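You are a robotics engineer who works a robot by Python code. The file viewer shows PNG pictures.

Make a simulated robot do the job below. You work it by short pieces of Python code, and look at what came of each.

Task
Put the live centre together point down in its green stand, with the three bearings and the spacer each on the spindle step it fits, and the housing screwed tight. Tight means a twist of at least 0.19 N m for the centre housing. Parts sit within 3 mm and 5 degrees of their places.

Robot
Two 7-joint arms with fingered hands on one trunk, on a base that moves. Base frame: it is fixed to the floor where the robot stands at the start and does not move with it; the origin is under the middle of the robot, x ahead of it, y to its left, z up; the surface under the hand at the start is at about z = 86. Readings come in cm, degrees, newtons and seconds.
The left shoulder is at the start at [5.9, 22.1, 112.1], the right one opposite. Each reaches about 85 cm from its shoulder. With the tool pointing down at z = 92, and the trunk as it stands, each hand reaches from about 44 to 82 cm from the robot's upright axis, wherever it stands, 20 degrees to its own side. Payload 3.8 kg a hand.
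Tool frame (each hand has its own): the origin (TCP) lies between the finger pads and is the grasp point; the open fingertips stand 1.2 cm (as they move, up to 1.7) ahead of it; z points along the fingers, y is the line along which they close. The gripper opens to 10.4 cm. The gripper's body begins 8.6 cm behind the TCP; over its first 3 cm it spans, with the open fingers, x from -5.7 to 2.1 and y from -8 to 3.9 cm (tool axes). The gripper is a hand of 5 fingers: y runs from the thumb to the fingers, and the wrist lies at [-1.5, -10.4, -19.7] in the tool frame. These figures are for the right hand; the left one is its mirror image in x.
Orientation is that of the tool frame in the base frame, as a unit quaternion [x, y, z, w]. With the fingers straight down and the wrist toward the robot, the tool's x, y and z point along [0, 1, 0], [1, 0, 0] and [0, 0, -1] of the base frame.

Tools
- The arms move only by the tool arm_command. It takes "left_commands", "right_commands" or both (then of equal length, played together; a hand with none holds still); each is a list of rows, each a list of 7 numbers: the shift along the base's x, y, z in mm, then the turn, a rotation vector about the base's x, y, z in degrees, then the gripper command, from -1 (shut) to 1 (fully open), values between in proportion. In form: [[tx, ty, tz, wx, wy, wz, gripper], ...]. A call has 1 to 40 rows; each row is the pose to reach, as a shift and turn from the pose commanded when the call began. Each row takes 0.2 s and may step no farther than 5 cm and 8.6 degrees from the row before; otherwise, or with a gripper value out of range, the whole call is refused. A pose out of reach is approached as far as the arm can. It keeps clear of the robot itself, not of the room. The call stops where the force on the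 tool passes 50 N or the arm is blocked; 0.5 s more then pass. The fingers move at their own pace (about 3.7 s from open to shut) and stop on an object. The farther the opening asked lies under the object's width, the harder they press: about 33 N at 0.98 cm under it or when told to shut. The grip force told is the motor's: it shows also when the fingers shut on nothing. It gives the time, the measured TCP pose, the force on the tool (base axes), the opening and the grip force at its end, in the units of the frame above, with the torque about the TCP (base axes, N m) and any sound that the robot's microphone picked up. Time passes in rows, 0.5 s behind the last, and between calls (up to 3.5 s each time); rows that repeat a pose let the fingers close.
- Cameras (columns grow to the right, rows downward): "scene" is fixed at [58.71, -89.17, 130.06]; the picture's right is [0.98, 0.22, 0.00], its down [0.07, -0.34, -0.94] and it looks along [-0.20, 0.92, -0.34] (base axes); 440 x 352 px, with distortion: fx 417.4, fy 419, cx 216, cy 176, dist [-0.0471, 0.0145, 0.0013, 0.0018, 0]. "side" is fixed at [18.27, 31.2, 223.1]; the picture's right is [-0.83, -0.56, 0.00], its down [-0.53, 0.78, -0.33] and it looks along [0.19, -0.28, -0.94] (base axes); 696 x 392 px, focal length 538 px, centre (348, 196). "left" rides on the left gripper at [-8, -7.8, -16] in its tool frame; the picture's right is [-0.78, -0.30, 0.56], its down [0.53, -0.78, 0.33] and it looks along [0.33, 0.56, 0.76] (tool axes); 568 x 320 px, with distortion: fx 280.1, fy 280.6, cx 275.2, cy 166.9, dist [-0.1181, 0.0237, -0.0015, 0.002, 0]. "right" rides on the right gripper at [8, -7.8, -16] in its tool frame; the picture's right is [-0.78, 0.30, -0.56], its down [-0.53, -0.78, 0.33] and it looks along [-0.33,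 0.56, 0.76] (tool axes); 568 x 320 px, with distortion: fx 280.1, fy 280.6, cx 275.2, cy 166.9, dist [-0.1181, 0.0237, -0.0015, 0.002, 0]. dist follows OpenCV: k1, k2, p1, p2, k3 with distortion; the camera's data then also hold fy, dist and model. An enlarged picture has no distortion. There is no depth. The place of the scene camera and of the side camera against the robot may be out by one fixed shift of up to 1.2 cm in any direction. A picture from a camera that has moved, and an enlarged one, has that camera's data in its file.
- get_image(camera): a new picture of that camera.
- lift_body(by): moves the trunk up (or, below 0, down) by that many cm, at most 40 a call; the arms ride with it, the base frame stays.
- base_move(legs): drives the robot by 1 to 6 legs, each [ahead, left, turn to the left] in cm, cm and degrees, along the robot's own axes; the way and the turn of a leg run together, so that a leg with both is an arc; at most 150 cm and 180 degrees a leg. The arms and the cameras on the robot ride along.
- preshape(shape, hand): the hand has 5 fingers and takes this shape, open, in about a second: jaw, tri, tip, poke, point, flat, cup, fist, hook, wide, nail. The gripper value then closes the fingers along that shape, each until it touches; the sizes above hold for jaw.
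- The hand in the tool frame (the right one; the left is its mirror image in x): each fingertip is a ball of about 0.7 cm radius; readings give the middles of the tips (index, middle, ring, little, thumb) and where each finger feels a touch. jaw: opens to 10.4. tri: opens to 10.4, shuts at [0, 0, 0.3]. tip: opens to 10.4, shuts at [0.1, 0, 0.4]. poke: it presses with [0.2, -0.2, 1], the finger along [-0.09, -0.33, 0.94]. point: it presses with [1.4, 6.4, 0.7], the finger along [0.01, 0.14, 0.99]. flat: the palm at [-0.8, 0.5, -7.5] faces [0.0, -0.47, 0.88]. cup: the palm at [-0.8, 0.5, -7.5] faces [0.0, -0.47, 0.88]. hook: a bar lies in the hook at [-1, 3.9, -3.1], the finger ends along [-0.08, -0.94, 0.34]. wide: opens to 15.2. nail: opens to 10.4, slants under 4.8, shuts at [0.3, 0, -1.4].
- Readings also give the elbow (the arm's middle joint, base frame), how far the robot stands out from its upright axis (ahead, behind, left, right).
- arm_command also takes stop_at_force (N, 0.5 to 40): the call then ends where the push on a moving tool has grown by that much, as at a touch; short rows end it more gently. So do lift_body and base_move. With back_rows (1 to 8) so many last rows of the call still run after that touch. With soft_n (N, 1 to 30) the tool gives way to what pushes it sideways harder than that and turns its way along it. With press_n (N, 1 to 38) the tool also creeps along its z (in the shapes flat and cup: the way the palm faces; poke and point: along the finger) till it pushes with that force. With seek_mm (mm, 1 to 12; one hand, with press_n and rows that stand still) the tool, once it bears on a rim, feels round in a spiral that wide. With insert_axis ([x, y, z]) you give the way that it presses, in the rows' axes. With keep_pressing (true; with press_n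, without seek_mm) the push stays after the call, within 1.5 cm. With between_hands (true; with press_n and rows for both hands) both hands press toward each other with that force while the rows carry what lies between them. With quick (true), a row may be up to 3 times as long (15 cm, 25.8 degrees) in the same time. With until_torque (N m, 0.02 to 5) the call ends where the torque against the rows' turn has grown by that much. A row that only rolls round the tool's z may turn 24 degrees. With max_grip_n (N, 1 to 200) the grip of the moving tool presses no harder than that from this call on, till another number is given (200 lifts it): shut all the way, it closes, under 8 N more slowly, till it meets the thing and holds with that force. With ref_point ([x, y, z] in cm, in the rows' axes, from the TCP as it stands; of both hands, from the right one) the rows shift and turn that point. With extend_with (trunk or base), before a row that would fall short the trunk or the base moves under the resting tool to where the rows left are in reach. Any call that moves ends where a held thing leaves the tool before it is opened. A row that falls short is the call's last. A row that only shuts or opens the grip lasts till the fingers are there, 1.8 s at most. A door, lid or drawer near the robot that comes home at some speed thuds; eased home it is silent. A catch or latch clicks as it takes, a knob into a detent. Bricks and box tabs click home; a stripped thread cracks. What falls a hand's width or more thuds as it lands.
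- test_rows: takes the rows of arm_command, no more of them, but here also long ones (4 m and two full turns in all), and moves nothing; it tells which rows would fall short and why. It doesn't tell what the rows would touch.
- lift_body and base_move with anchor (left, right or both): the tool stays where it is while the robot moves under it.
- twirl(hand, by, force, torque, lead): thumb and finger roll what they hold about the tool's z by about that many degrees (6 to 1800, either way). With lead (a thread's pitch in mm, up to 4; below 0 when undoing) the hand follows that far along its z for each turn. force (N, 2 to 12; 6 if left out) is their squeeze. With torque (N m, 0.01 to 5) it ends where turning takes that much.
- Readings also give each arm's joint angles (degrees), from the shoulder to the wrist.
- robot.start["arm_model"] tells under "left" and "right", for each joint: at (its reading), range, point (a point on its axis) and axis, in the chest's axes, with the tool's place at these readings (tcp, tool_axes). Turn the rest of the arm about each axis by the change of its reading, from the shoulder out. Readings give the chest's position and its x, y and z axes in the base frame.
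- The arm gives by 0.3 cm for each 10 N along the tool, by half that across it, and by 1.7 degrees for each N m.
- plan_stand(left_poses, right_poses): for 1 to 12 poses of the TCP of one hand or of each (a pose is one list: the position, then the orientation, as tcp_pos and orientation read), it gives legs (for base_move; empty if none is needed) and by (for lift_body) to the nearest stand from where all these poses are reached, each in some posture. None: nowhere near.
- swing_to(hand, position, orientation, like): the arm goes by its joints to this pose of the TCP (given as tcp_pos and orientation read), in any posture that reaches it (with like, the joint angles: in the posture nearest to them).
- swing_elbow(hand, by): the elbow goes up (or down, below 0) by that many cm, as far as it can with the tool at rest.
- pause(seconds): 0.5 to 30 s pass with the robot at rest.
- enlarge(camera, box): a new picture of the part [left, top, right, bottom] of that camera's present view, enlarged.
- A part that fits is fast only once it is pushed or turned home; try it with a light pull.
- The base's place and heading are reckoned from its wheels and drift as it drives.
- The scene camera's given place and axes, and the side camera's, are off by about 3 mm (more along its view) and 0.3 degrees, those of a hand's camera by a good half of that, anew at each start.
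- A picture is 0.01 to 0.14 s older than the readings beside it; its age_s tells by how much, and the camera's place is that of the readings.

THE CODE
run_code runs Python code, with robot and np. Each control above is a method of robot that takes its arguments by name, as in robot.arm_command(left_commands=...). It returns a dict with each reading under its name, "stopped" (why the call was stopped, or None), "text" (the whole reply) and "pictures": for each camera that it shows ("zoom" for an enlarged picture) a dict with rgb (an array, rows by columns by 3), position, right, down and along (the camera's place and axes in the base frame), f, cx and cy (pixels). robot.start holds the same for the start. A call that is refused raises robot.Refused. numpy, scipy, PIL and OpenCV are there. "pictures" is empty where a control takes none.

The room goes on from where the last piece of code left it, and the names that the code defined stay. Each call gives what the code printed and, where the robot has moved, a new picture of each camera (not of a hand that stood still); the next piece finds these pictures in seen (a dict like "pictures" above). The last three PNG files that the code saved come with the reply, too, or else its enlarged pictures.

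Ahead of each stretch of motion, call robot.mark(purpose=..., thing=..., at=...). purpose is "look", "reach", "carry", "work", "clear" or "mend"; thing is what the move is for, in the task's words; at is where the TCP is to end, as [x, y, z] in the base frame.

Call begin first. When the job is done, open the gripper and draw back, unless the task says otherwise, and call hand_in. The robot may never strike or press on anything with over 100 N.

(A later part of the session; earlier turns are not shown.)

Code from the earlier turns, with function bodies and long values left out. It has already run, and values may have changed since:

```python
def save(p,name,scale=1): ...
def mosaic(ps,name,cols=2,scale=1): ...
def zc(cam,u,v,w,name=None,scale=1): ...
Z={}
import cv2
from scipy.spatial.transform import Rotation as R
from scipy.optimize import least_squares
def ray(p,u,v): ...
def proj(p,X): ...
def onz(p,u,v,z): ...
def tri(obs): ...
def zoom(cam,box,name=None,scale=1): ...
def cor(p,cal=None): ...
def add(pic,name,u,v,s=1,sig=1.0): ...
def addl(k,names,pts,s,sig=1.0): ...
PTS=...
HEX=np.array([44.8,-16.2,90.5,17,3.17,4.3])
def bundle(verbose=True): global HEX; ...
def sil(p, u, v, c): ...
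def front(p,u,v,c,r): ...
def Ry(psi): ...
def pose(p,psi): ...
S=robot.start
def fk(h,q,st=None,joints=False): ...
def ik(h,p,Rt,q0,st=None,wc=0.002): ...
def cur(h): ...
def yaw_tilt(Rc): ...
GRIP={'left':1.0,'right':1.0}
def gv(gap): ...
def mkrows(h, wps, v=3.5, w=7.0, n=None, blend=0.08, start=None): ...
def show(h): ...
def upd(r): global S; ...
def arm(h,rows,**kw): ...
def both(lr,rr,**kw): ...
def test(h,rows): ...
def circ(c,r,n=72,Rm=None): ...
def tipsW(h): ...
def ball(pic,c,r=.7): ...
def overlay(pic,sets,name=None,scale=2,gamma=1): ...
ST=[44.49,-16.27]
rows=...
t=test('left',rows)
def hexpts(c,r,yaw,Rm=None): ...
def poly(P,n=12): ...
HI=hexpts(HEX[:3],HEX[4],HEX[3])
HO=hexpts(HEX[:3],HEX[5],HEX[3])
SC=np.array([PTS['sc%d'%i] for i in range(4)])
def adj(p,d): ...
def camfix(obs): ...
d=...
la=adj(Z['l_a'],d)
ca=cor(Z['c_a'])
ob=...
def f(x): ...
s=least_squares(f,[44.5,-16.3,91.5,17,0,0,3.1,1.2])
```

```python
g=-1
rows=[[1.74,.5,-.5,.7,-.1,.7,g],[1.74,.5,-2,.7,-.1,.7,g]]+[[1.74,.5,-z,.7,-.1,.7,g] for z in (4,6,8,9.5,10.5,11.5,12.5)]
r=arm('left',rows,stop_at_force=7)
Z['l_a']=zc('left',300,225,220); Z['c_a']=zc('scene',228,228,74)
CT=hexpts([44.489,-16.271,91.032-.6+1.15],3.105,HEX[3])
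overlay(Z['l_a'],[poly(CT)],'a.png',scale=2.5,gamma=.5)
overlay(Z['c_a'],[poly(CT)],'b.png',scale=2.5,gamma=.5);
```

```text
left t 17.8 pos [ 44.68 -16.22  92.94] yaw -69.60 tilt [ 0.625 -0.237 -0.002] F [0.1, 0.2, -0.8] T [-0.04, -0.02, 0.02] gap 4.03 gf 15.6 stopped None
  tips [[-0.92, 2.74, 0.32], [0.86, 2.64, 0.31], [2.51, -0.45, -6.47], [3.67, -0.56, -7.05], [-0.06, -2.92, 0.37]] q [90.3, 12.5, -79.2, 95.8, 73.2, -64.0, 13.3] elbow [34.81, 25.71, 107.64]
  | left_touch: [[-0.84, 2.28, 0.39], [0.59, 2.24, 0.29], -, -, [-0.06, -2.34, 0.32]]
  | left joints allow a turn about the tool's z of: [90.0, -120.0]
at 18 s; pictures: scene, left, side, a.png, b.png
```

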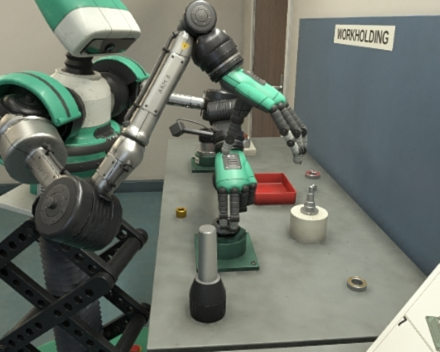

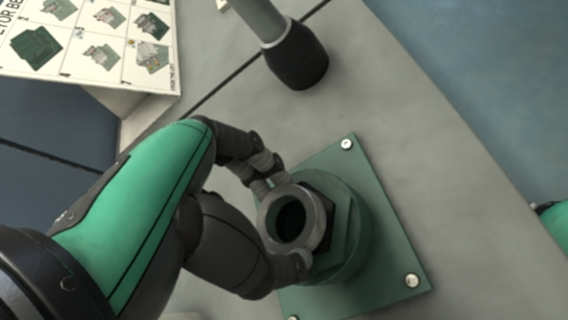

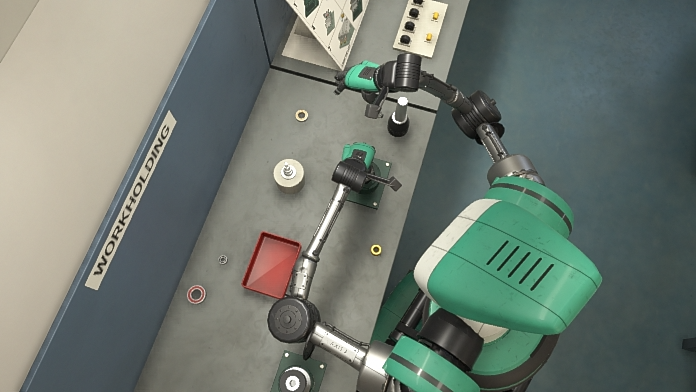

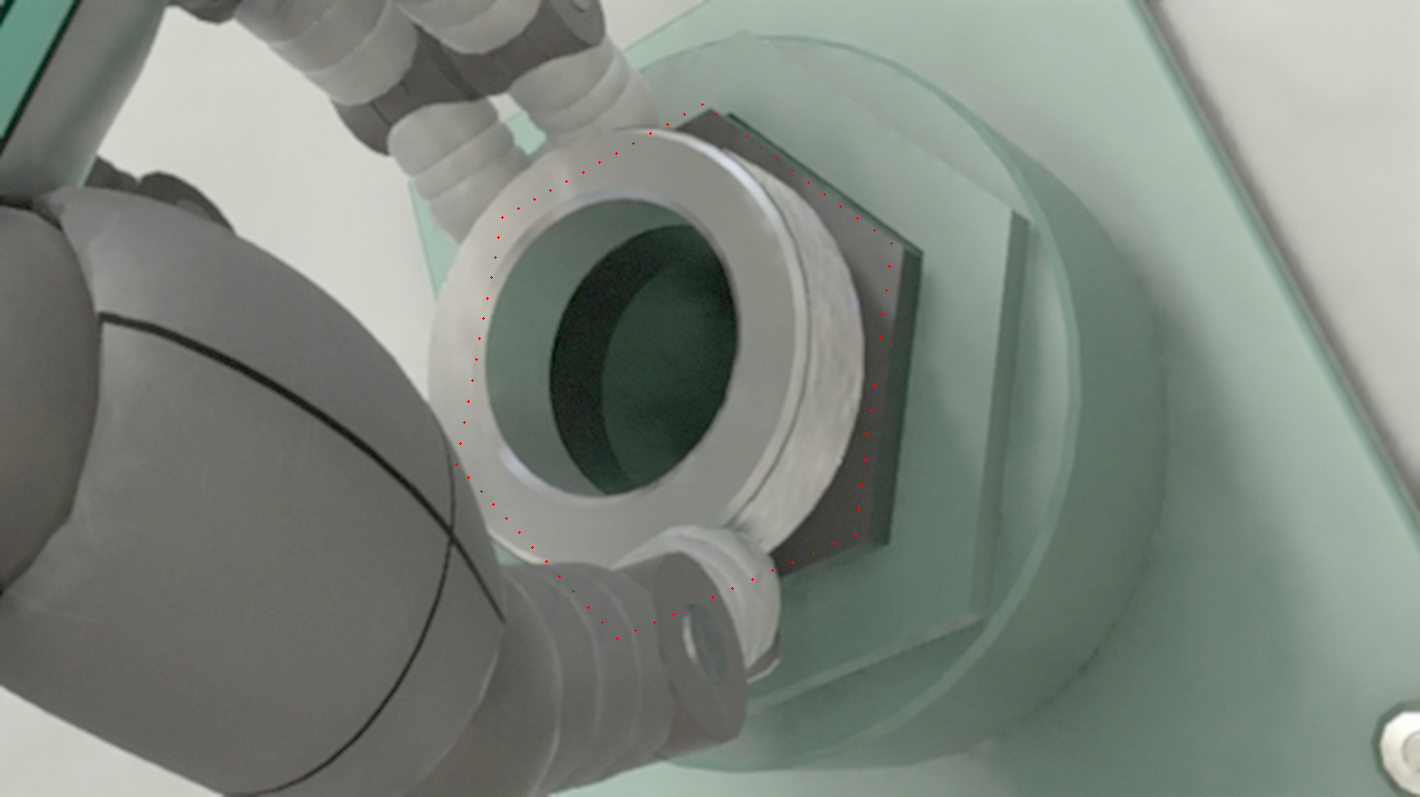

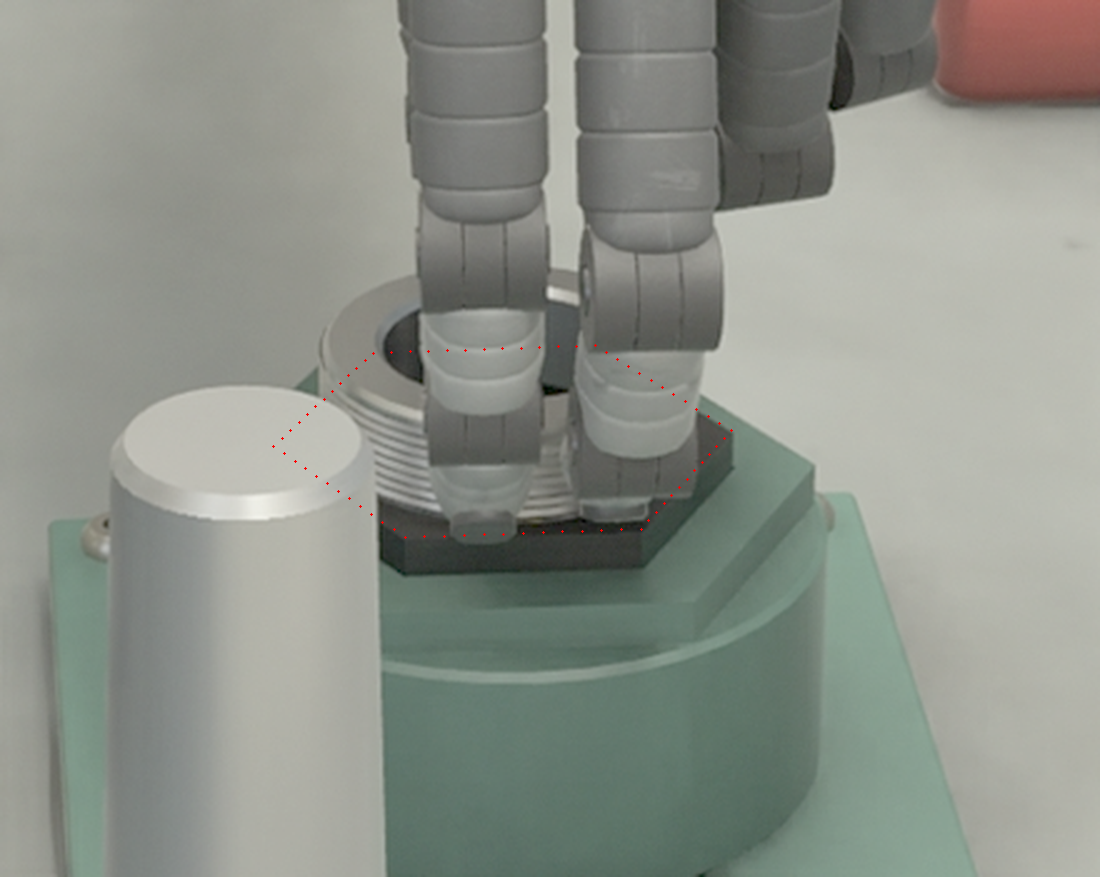

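```python
def intool(pic,p,Rc):
    q=cor(pic); q['position']=Rc.inv().apply(q['position']-np.array(p))
    for k in('right','down','along'): q[k]=Rc.inv().apply(q[k])
    return q
A=intool(Z['cap2'],[29.84,19.88,91.42],Ry(-95.04)); B=intool(zc('scene',186,168,74),[24.68,22.85,88.43],Ry(-120))
for n,a,b in [('mid PIP',(485,262),(291,320)),('mid DIP',(491,372),(310,430)),('mid MCP',(491,52),(336,124)),('idx MCP',(411,42),(297,108)),('ring MCP',(584,48),(419,132)),('lit MCP',(670,42),(499,137)),('ring PIP',(622,240),(457,314)),('idx PIP',(386,236),(256,283))]:
    print(n,tri([(A,a[0]/2,a[1]/2),(B,b[0]/2,b[1]/2)]))
Z['s_small2']=zc('side',210,277,116); Z['red2']=zc('scene',312,180,74)
W=[onz(cor(Z['s_small']),u-696,v-392,85.95) for u,v in [(953,395),(790,780)]]+[onz(cor(Z['red']),(u-880)/2,v/2,85.95) for u,v in [(1262,25),(1757,535)]]
nw=np.array([np.cos(np.radians(16.74)),np.sin(np.radians(16.74)),0])
print([(w-PTS['red'])@nw for w in W],[(w-PTS['small'])@nw for w in W],[(w-PTS['tan'])@nw for w in W])
mosaic([overlay(Z['s_small2'],[circ(PTS['red'],2.3),circ(PTS['small'],1.1)],scale=1.5),overlay(Z['red2'],[circ(PTS['red'],2.3),circ(PTS['sptop'],.45)],scale=1.5)],'a.png')
for y in (50,60,70):
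    test('left',mkrows('left',[(ST+[99],-65,None),([55,15,99],0,None),([62.1,33.5,92],y,None),([62.1,33.5,87],y,None)]))
    q,e=ik('left',np.array([62.1,33.5,87]),Ry(y),np.array(S['left_joint angles'])); print(y,q,e,fk('left',q,joints=True)[2][[3,5]])
```

```text
mid PIP (array([ 1.853,  6.154, -3.895]), [array([0.  , 0.  , 0.01]), array([-0.  , -0.  , -0.01])])
mid DIP (array([ 1.763,  5.585, -0.991]), [array([-0.01, -0.01, -0.04]), array([0.01, 0.01, 0.04])])
mid MCP (array([ 1.296,  4.009, -8.19 ]), [array([-0.  , -0.  , -0.01]), array([0.  , 0.  , 0.01])])
idx MCP (array([-0.939,  3.234, -8.004]), [array([-0.01, -0.01, -0.04]), array([0.01, 0.01, 0.04])])
ring MCP (array([ 3.242,  3.135, -8.205]), [array([-0.  , -0.01, -0.02]), array([0.  , 0.01, 0.02])])
lit MCP (array([ 5.016,  2.219, -8.247]), [array([-0.01, -0.01, -0.03]), array([0.01, 0.01, 0.03])])
ring PIP (array([ 4.008,  2.765, -3.642]), [array([0.01, 0.01, 0.05]), array([-0.01, -0.01, -0.05])])
idx PIP (array([-1.143,  4.586, -3.755]), [array([0.  , 0.  , 0.02]), array([-0.  , -0.  , -0.02])])
[np.float64(5.798737997751137), np.float64(5.8287508917650594), np.float64(5.593513079755136), np.float64(5.622293680021239)] [np.float64(8.831809268052266), np.float64(8.861822162066188), np.float64(8.626584350056266), np.float64(8.655364950322369)] [np.float64(14.479351016969291), np.float64(14.509363910983213), np.float64(14.274126098973293), np.float64(14.302906699239395)]
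26 every row is in reach
left fingertips at the last pose, as now bent (base frame): [[64.4, 35.1, 86.4], [63.1, 36.1, 86.5], [59.8, 34.9, 93.3], [58.8, 35.6, 93.8], [60.2, 31.3, 86.6]]
50 [ 96.91   51.931 -94.642  88.179  51.111 -82.264  91.368] 0.00021600795739299845 [[ 26.29   43.409 110.801]
 [ 54.235  26.471 106.729]]
28 every row is in reach
left fingertips at the last pose, as now bent (base frame): [[64.1, 35.5, 86.4], [62.6, 36.3, 86.5], [59.6, 34.5, 93.3], [58.5, 35.0, 93.8], [60.6, 31.0, 86.6]]
60 [ 100.895   47.972 -100.226   84.441   54.824  -86.3    100.593] 0.00031669551813156156 [[ 27.72   41.98  111.954]
 [ 55.575  25.212 106.728]]
30 every row is in reach
left fingertips at the last pose, as now bent (base frame): [[63.8, 35.8, 86.4], [62.1, 36.3, 86.5], [59.5, 34.1, 93.3], [58.3, 34.3, 93.8], [61.1, 30.8, 86.6]]
70 [ 104.015   43.658 -105.141   79.745   59.751  -89.72   108.926] 0.00042973962866546235 [[ 29.094  40.331 112.991]
 [ 57.114  24.204 106.728]]
at 18 s; pictures: scene, side
```

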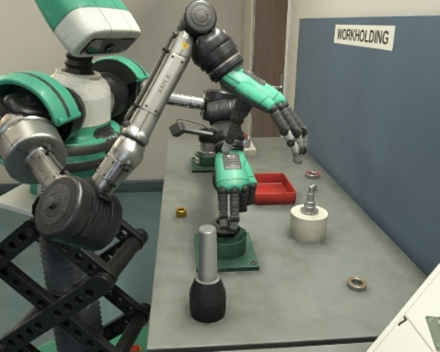

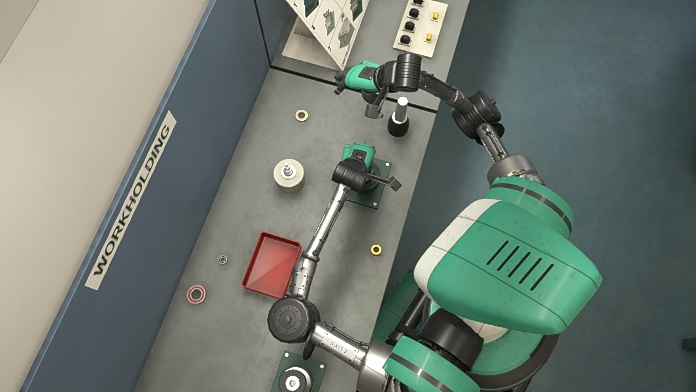

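```python
robot.mark(purpose='clear',thing='hex cap',at=[44.68,-16.22,97.5])
r=arm('left',[[0,0,0,0,0,0,gv(6.0)]])
p0=cur('left')[0]
robot.mark(purpose='reach',thing='large (red) bearing',at=[62.12,33.48,87.15])
rows=mkrows('left',[([p0[0],p0[1]+.3,98.5],-66,None),([51,12,99],10,None),([60,32.6,94.5],69,None),([61.8,33.38,89.5],70,None)],v=3,w=6.5,blend=.06)
r=arm('left',rows)
Z['l_a']=zc('left',300,225,220); Z['c_a']=zc('scene',228,228,74); Z['c_b']=zc('scene',312,165,74);Z['s_a']=zc('side',196,294,116)
tw=tipsW('left')
overlay(Z['l_a'],[circ(PTS['red'],2.3),circ(PTS['red'],1.3)],'a.png',scale=2,gamma=.7)
mosaic([overlay(Z['c_a'],[poly(CT),circ(ST+[93.0],1.7)],scale=1.5,gamma=.6),overlay(Z['c_b'],[circ(PTS['red'],2.3)]+[ball(Z['c_b'],tw[i]) for i in (0,1,4)],scale=1.5,gamma=.6)],'b.png')
save(Z['s_a'],'c.png')
```

```text
left t 19.3 pos [ 44.7  -16.23  92.9 ] yaw -69.60 tilt [ 0.697  0.009 -0.001] F [-0.2, 0.3, 0.2] T [0.09, 0.02, -0.01] gap 6.05 gf 0.1 stopped None
  tips [[-0.85, 3.68, 0.38], [0.79, 3.72, 0.36], [2.48, -0.68, -5.66], [3.62, -0.89, -6.29], [-0.02, -3.94, 0.3]] q [90.3, 12.4, -79.2, 95.6, 73.3, -64.0, 13.1] elbow [34.73, 25.34, 107.74]
  | left_mean force: [0.03, -0.07, 0.33]
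  | right_mean force: [-0.11, -0.27, -0.17]
  | left joints allow a turn about the tool's z of: [90.0, -120.0]
left t 26.1 pos [61.44 33.49 89.28] yaw 69.96 tilt [-0.073  0.246 -0.   ] F [0.5, 0.7, 0.5] T [0.03, 0.0, -0.02] gap 6.1 gf 0.1 stopped None
  tips [[-0.85, 3.68, 0.38], [0.79, 3.72, 0.36], [2.45, -0.67, -5.55], [3.7, -0.87, -6.23], [-0.02, -3.94, 0.3]] q [90.6, 45.5, -81.6, 81.4, 47.5, -100.0, 101.8] elbow [28.12, 41.0, 109.17]
  | left joints allow a turn about the tool's z of: [160.0, -60.0]
at 26 s; pictures: scene, left, side, a.png, b.png, c.png
```

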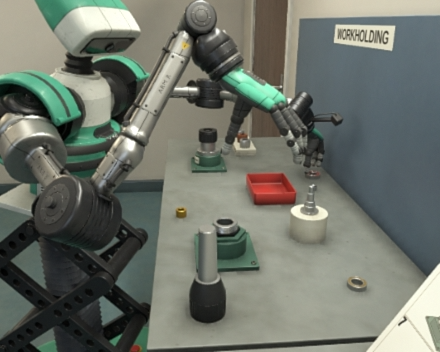

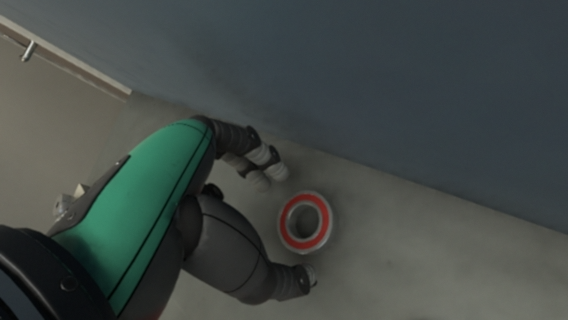

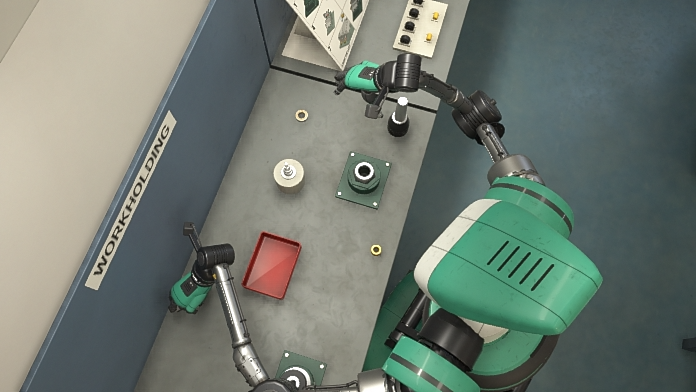

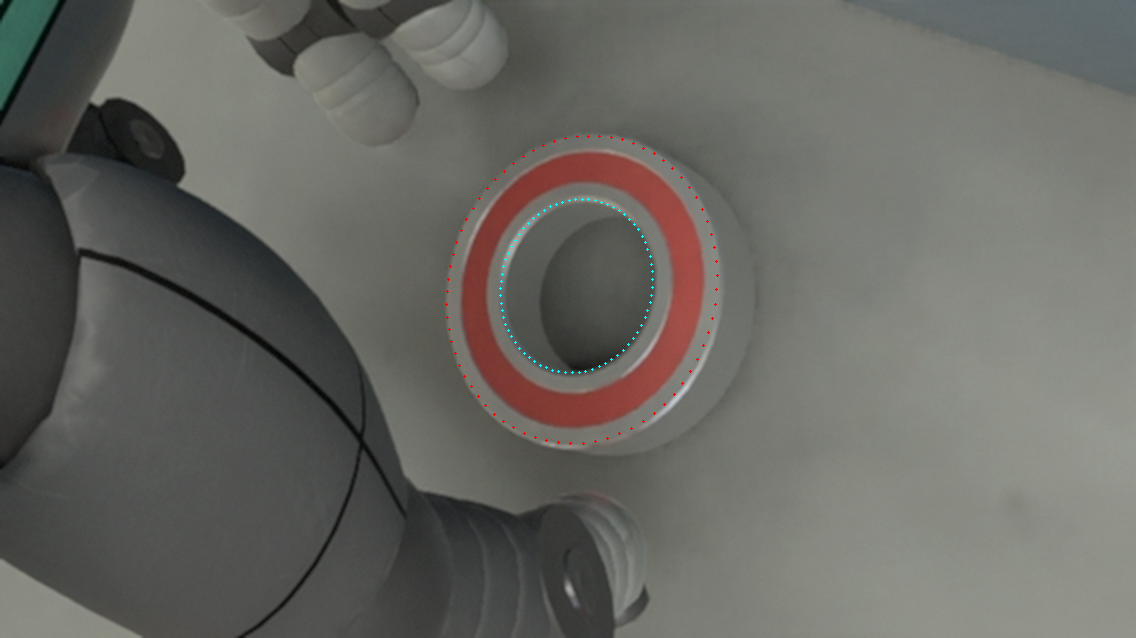

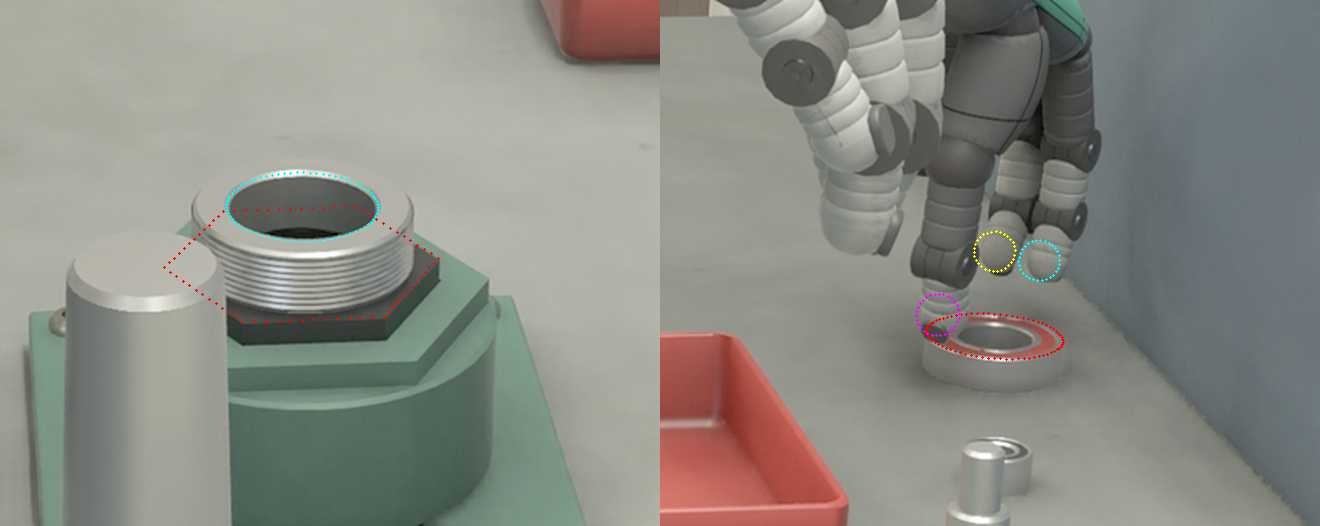

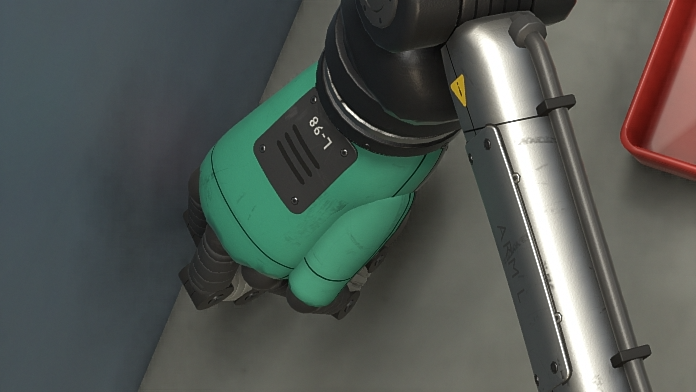

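```python
def redness(a): a=a.astype(float); return (a[...,0]-a[...,1])/(a.sum(-1)+30)*3
def yellowness(a): a=a.astype(float); return (a[...,0]-a[...,2])/(a.sum(-1)+30)*3
def contours(pic,fn,thr=None,minlen=60):
    m=cv2.GaussianBlur(fn(np.array(pic['rgb'])),(0,0),1.0)
    if thr is None: thr=(np.percentile(m,99.5)+np.median(m))/2
    U=4; M=cv2.resize(m,None,fx=U,fy=U,interpolation=cv2.INTER_CUBIC)>thr
    cs,_=cv2.findContours(M.astype(np.uint8),cv2.RETR_LIST,cv2.CHAIN_APPROX_NONE)
    return [((c[:,0]+.5)/U)[::6] for c in cs if len(c)>minlen*U]
def rays(q,uv):
    d=np.outer((uv[:,0]-q['cx'])/q['f'],q['right'])+np.outer((uv[:,1]-q['cy'])/q['f'],q['down'])+q['along']; return d
def ringres(q,uv,c,n,radii):
    d=rays(q,uv); t=((c-q['position'])@n)/(d@n); X=q['position']+d*t[:,None]; rr=np.linalg.norm(X-c,axis=1)
    e=rr[:,None]-np.array(radii)[None]; return e[np.arange(len(e)),np.abs(e).argmin(1)]
uv=np.vstack(contours(Z['l_a'],redness)); q=cor(Z['l_a'])
s=least_squares(lambda x:ringres(q,uv,np.r_[x[:2],87.1],np.array([0,0,1.]),x[2:4]),[62.1,33.5,1.55,2.05],loss='soft_l1',f_scale=.02); print(s.x,np.std(s.fun)); RED_R=s.x[2:4]
s2=least_squares(lambda x:ringres(q,uv,x[:3],R.from_rotvec(np.radians([x[3],x[4],0])).apply([0,0,1]),RED_R),[62.1,33.5,87.1,0,0],loss='soft_l1',f_scale=.02); print(s2.x,np.std(s2.fun))
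tgt=np.r_[s.x[:2],87.12]; 
rows=mkrows('left',[(tgt+[0,0,1.5],70,None),(tgt,70,None)],v=.5)
r=arm('left',rows,stop_at_force=4)
Z['l_a']=zc('left',300,225,220); Z['c_b']=zc('scene',312,165,74)
tw=tipsW('left')
overlay(Z['l_a'],[circ(PTS['red'],2.3),circ(PTS['red'],1.3)],'a.png',scale=2,gamma=.7)
overlay(Z['c_b'],[circ(PTS['red'],2.3)]+[ball(Z['c_b'],tw[i]) for i in (0,1,4)],'b.png',scale=2,gamma=.6);
```

```text
[62.134 33.455  1.59   2.05 ] 0.007758845447830828
[62.134 33.456 87.099 -0.005  0.051] 0.007747856955436213
left t 28.1 pos [62.45 33.5  87.25] yaw 70.08 tilt [ 0.073 -0.246 -0.   ] F [0.8, -0.6, -0.2] T [-0.02, 0.0, -0.03] gap 6.1 gf 0.1 stopped None
  tips [[-0.85, 3.68, 0.38], [0.79, 3.72, 0.36], [2.45, -0.67, -5.55], [3.7, -0.87, -6.23], [-0.02, -3.94, 0.3]] q [88.7, 43.9, -82.0, 79.0, 46.0, -97.5, 102.6] elbow [28.62, 40.13, 108.18]
  | left joints allow a turn about the tool's z of: [160.0, -60.0]
at 28 s; pictures: scene, left, side, a.png, b.png
```

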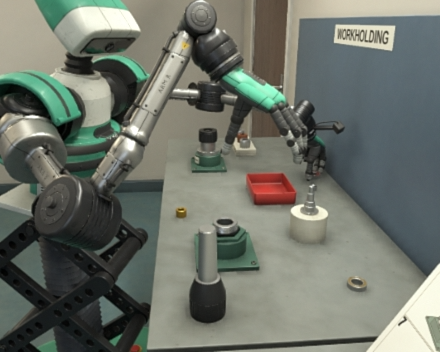

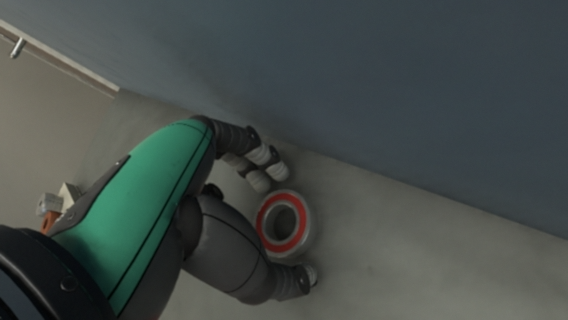

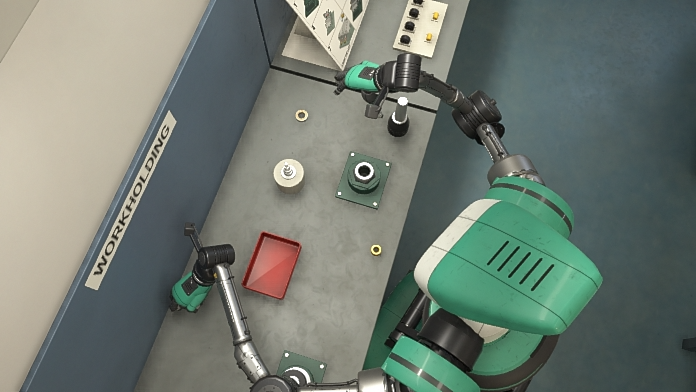

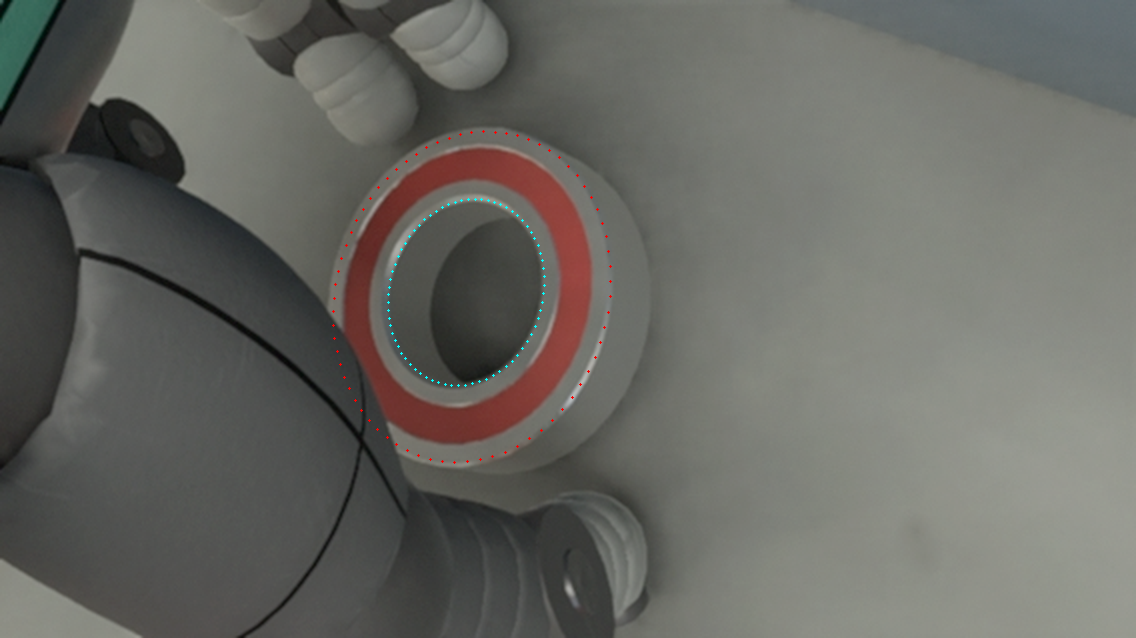

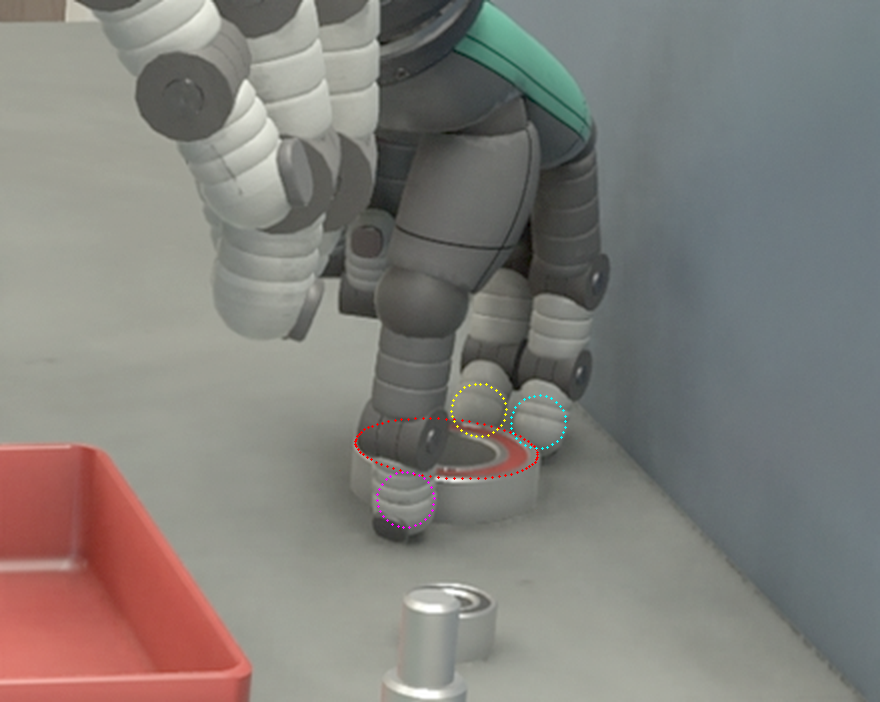

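```python
rows=[[-3.2,-.3,-.8,0,0,0,gv(5.8)],[-3.2,-.3,-.8,0,0,0,gv(5.5)],[-3.2,-.3,-.8,0,0,0,-1]]
r=arm('left',rows,max_grip_n=12)
def ringpose(pic,fn,radii,c0,q=None,thr=None,verbose=True):
    uv=np.vstack(contours(pic,fn,thr)); q=q or cor(pic)
    f=lambda x:ringres(q,uv,x[:3],R.from_rotvec(np.radians([x[3],x[4],0])).apply([0,0,1]),radii)
    s=least_squares(lambda x:f(np.r_[x,c0[2],0,0]),c0[:2],loss='soft_l1',f_scale=.05)
    s=least_squares(f,np.r_[s.x,c0[2],0,0],loss='cauchy',f_scale=.012)
    if verbose: print('ring',s.x,'inl',np.mean(np.abs(s.fun)<.02),len(uv))
    return s.x
Z['l_a']=zc('left',300,225,220); Z['c_b']=zc('scene',312,165,74)
x=ringpose(Z['l_a'],redness,RED_R,[62.13,33.46,87.1]); p,Rc=cur('left'); print(Rc.inv().apply(x[:3]-p))
tw=tipsW('left')
overlay(Z['l_a'],[circ(x[:3],2.3),circ(x[:3],1.3)],'a.png',scale=2,gamma=.7)
overlay(Z['c_b'],[circ(x[:3],2.3)]+[ball(Z['c_b'],tw[i]) for i in (0,1,4)],'b.png',scale=2,gamma=.6);
```

```text
left t 30.2 pos [62.   33.42 87.15] yaw 70.08 tilt [ 0.073 -0.246 -0.   ] F [0.0, -0.7, 1.1] T [0.01, -0.02, -0.01] gap 4.02 gf 10.0 stopped None
  tips [[-0.92, 2.49, 0.47], [0.8, 2.64, 0.33], [2.48, -0.66, -5.9], [3.62, -0.74, -6.69], [-0.06, -2.83, 0.33]] q [88.4, 44.4, -81.9, 79.9, 45.9, -97.7, 102.9] elbow [28.24, 40.5, 108.27]
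  | left_mean force: [0.06, 0.0, 1.15]
  | left_touch: [[-0.97, 2.19, 0.47], [0.69, 2.06, 0.34], -, -, [-0.05, -2.4, 0.38]]
  | right_mean force: [-0.11, 0.04, -0.27]
  | left joints allow a turn about the tool's z of: [160.0, -60.0]
ring [62.1   33.449 87.089 -0.387  0.014] inl 0.9287257019438445 463
[-0.084  0.061  0.062]
at 30 s; pictures: scene, left, side, a.png, b.png
```

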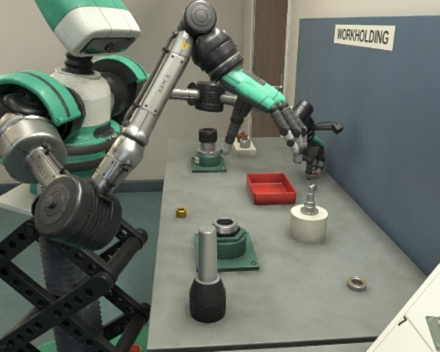

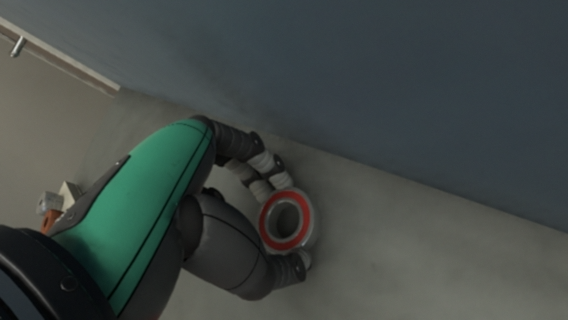

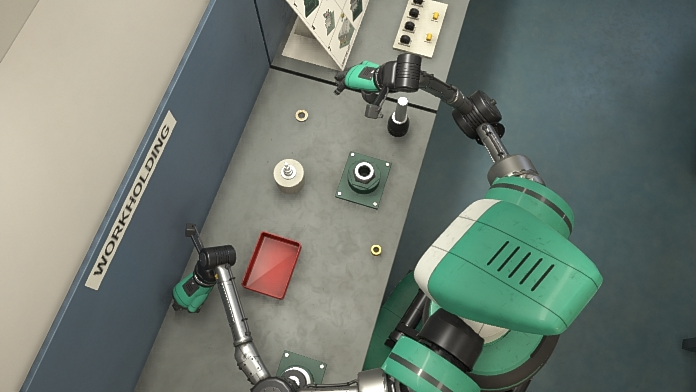

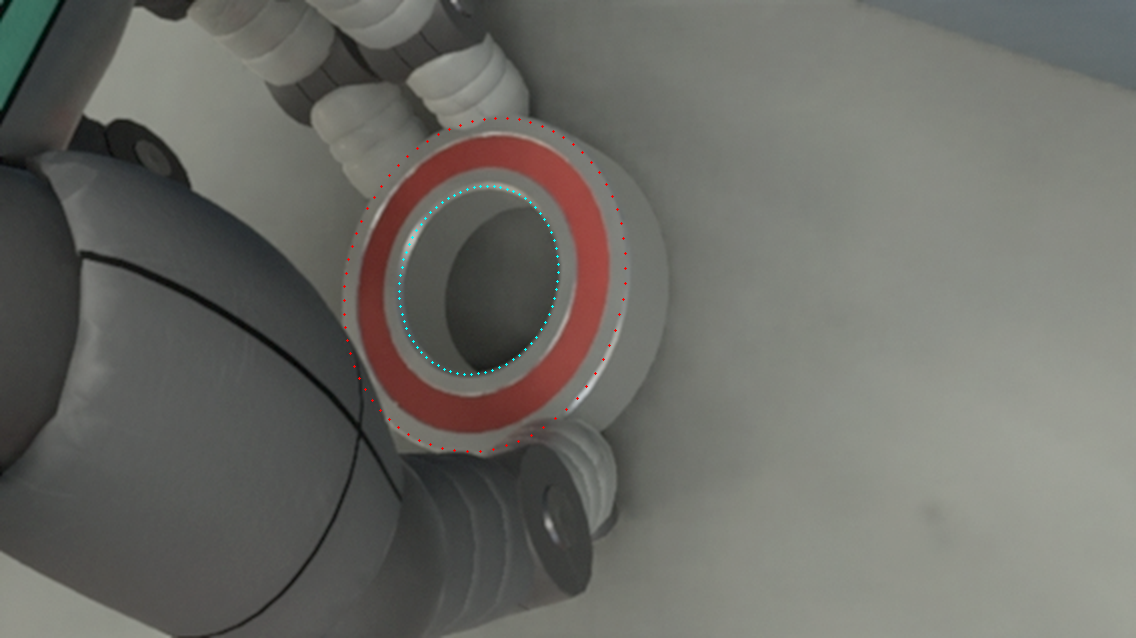

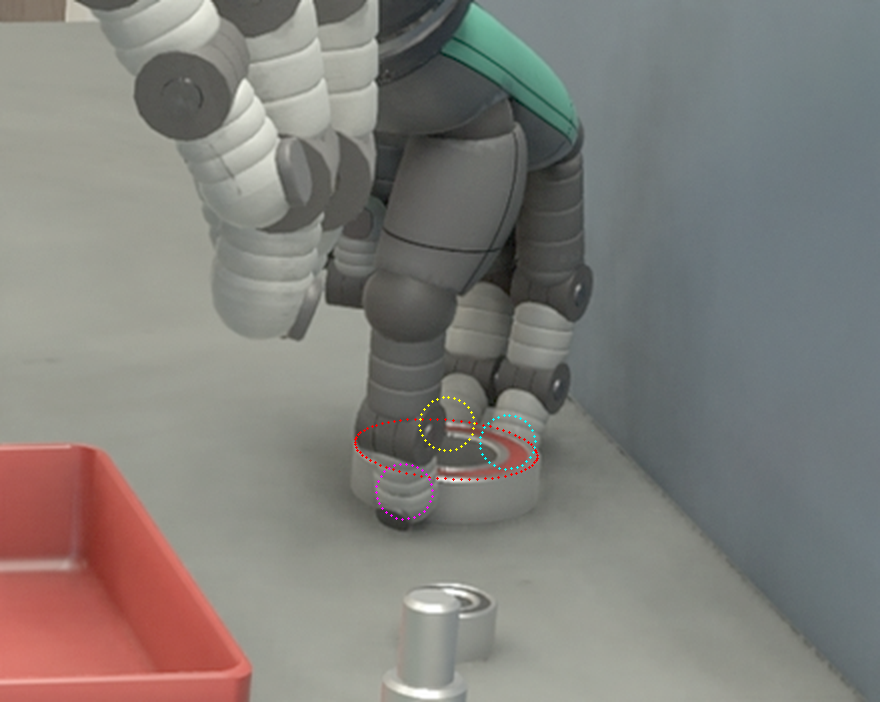

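```python
CMD={'left':(np.array([62.17,33.32,87.26]),Ry(70)),'right':(np.array([51.88,-23.98,110.31]),Ry(0.05))}
def adv(h,row):
    p,Rc=CMD[h]; CMD[h]=(p+np.array(row[:3])/10,R.from_rotvec(np.radians(row[3:6]))*Rc)
def arm(h,rows,**kw):
    r=upd(robot.arm_command(**{h+'_commands':rows},**kw)); GRIP[h]=rows[-1][6]
    if r['stopped'] or any(k in kw for k in('press_n','soft_n','ref_point')): CMD[h]=cur(h)
    else: adv(h,rows[-1])
    show(h); print('  cmd',CMD[h][0]); return r
def go(h,wps,v=3,w=6.5,blend=.06,n=None,**kw):
    return arm(h,mkrows(h,wps,v=v,w=w,blend=blend,n=n,start=CMD[h]),**kw)
SP=PTS['sptop'].copy()
robot.mark(purpose='reach',thing='spindle',at=[SP[0],SP[1],95.65])
r=upd(robot.preshape(shape='tri',hand='right'))
r=go('right',[([SP[0]-.5,SP[1]-1,104],28,gv(4.6)),([SP[0],SP[1],99.6],30,gv(4.0))],v=2.2,blend=.12)
print(S['left_tcp_pos'],S['left_wrist_force'])
Z['r_a']=zc('right',255,225,220); Z['c_b']=zc('scene',310,190,74)
tw=tipsW('right')
overlay(Z['r_a'],[circ(SP,.42),circ(SP-[0,0,5.5],1.95)]+[ball(Z['r_a'],tw[i]) for i in (0,1,4)],'a.png',scale=2,gamma=.7)
overlay(Z['c_b'],[circ(SP,.42),circ(SP-[0,0,5.5],1.95)]+[ball(Z['c_b'],tw[i]) for i in (0,1,4)],'b.png',scale=2,gamma=.7);
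```

```text
right t 34.7 pos [60.91 -4.97 99.6 ] yaw 30.10 tilt [-0.141  0.214  0.   ] F [-0.7, -0.2, -0.3] T [0.0, 0.02, -0.02] gap 4.09 gf 0.1 stopped None
  tips [[0.8, 2.74, 0.45], [-0.92, 2.74, 0.47], [-2.45, -0.67, -5.52], [-3.72, -0.78, -6.2], [-0.03, -2.81, 0.39]] q [77.2, 23.3, -46.5, 88.6, 52.9, -86.2, 17.0] elbow [32.2, -31.86, 103.7]
  | left_touch: [[-0.8, 2.08, 0.37], [0.67, 2.15, 0.44], -, -, [-0.22, -2.5, 0.45]]
  | right joints allow a turn about the tool's z of: [120.0, -80.0]
  cmd [60.969 -5.041 99.6  ]
[61.99, 33.41, 87.18] [0.5, 0.8, 1.2]
at 35 s; pictures: scene, right, side, a.png, b.png
```

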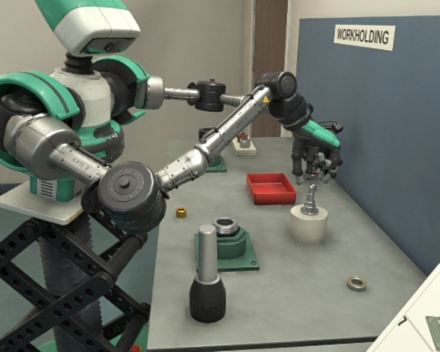

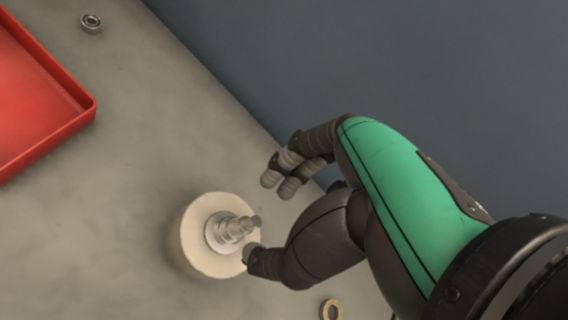

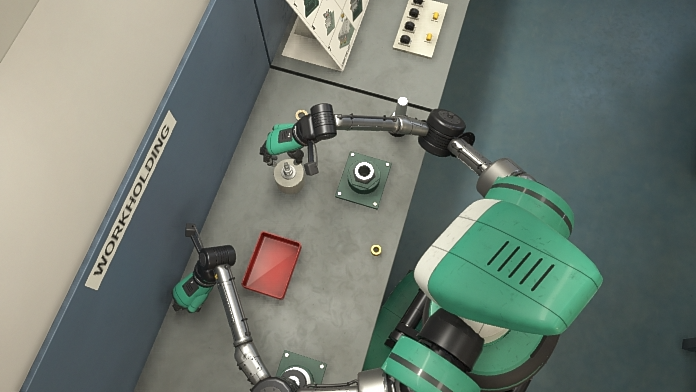

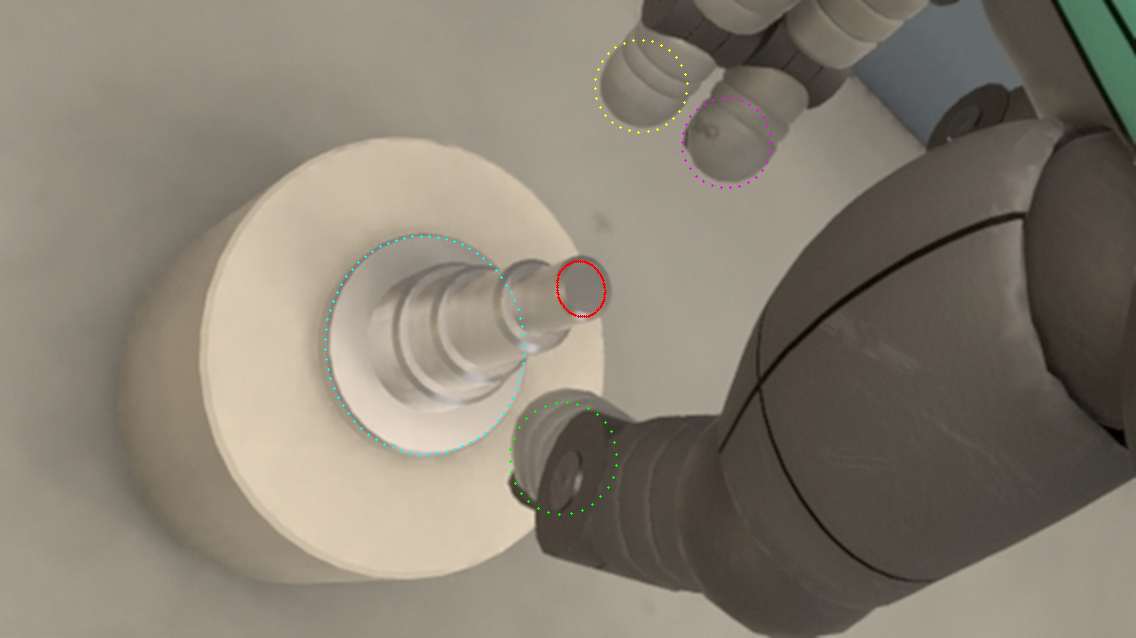

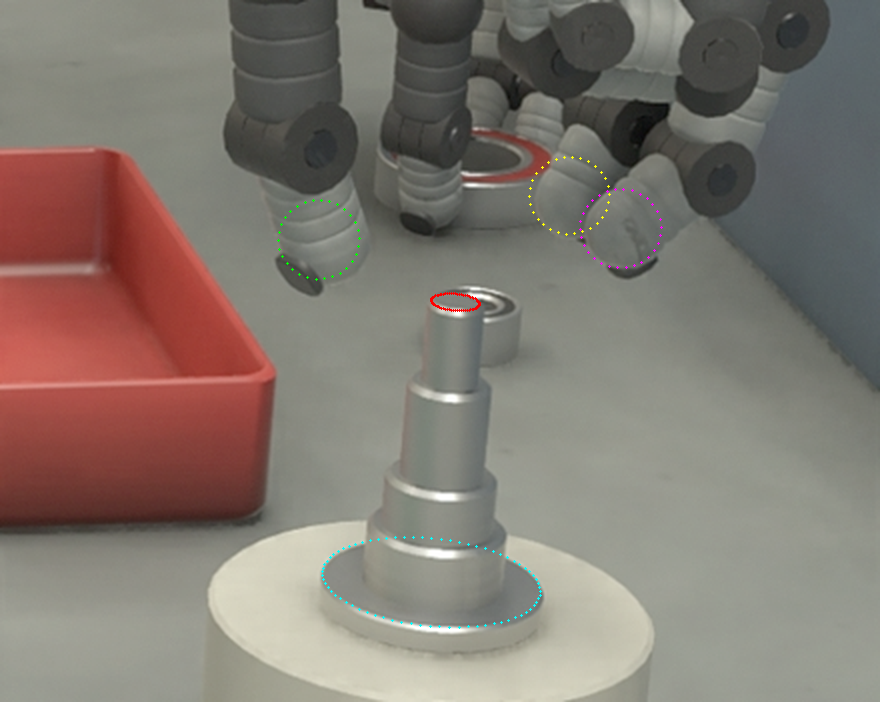

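```python
tg=np.array([SP[0]-.10,SP[1]-.10,95.8])
rows=mkrows('right',[(tg,30,gv(3.2))],v=1.2,start=CMD['right']); rows+= [rows[-1],rows[-1][:6]+[-1]]
r=arm('right',rows,max_grip_n=18)
Z['r_a']=zc('right',255,225,220); Z['c_b']=zc('scene',310,200,74)
tw=tipsW('right')
overlay(Z['r_a'],[circ(SP,.42),circ(SP-[0,0,5.5],1.95)]+[ball(Z['r_a'],tw[i]) for i in (0,1,4)],'a.png',scale=2,gamma=.7)
overlay(Z['c_b'],[circ(SP,.42),circ(SP-[0,0,5.5],1.95)]+[ball(Z['c_b'],tw[i]) for i in (0,1,4)],'b.png',scale=2,gamma=.7);
```

```text
right t 37.9 pos [60.75 -5.03 95.81] yaw 30.10 tilt [-0.141  0.214  0.   ] F [-0.3, -1.4, -0.3] T [0.01, 0.0, 0.0] gap 0.77 gf 12.6 stopped None
  tips [[0.9, 1.1, 0.38], [-0.76, 0.73, 0.3], [-2.5, -0.69, -6.04], [-3.53, -0.8, -6.77], [0.12, -1.03, 0.2]] q [72.9, 24.8, -47.4, 90.2, 51.0, -82.6, 16.9] elbow [31.02, -32.36, 101.83]
  | left_mean force: [-0.2, -0.18, 1.53]
  | left_touch: [[-0.78, 2.19, 0.46], [0.67, 2.03, 0.42], -, -, [-0.09, -2.43, 0.48]]
  | right_mean force: [0.07, -0.51, -0.06]
  | right_touch: [[0.7, 0.67, 0.41], [-0.46, 0.43, 0.36], -, -, [0.05, -0.63, 0.19]]
  | right joints allow a turn about the tool's z of: [130.0, -90.0]
  cmd [60.869 -5.141 95.8  ]
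at 38 s; pictures: scene, right, side, a.png, b.png
```

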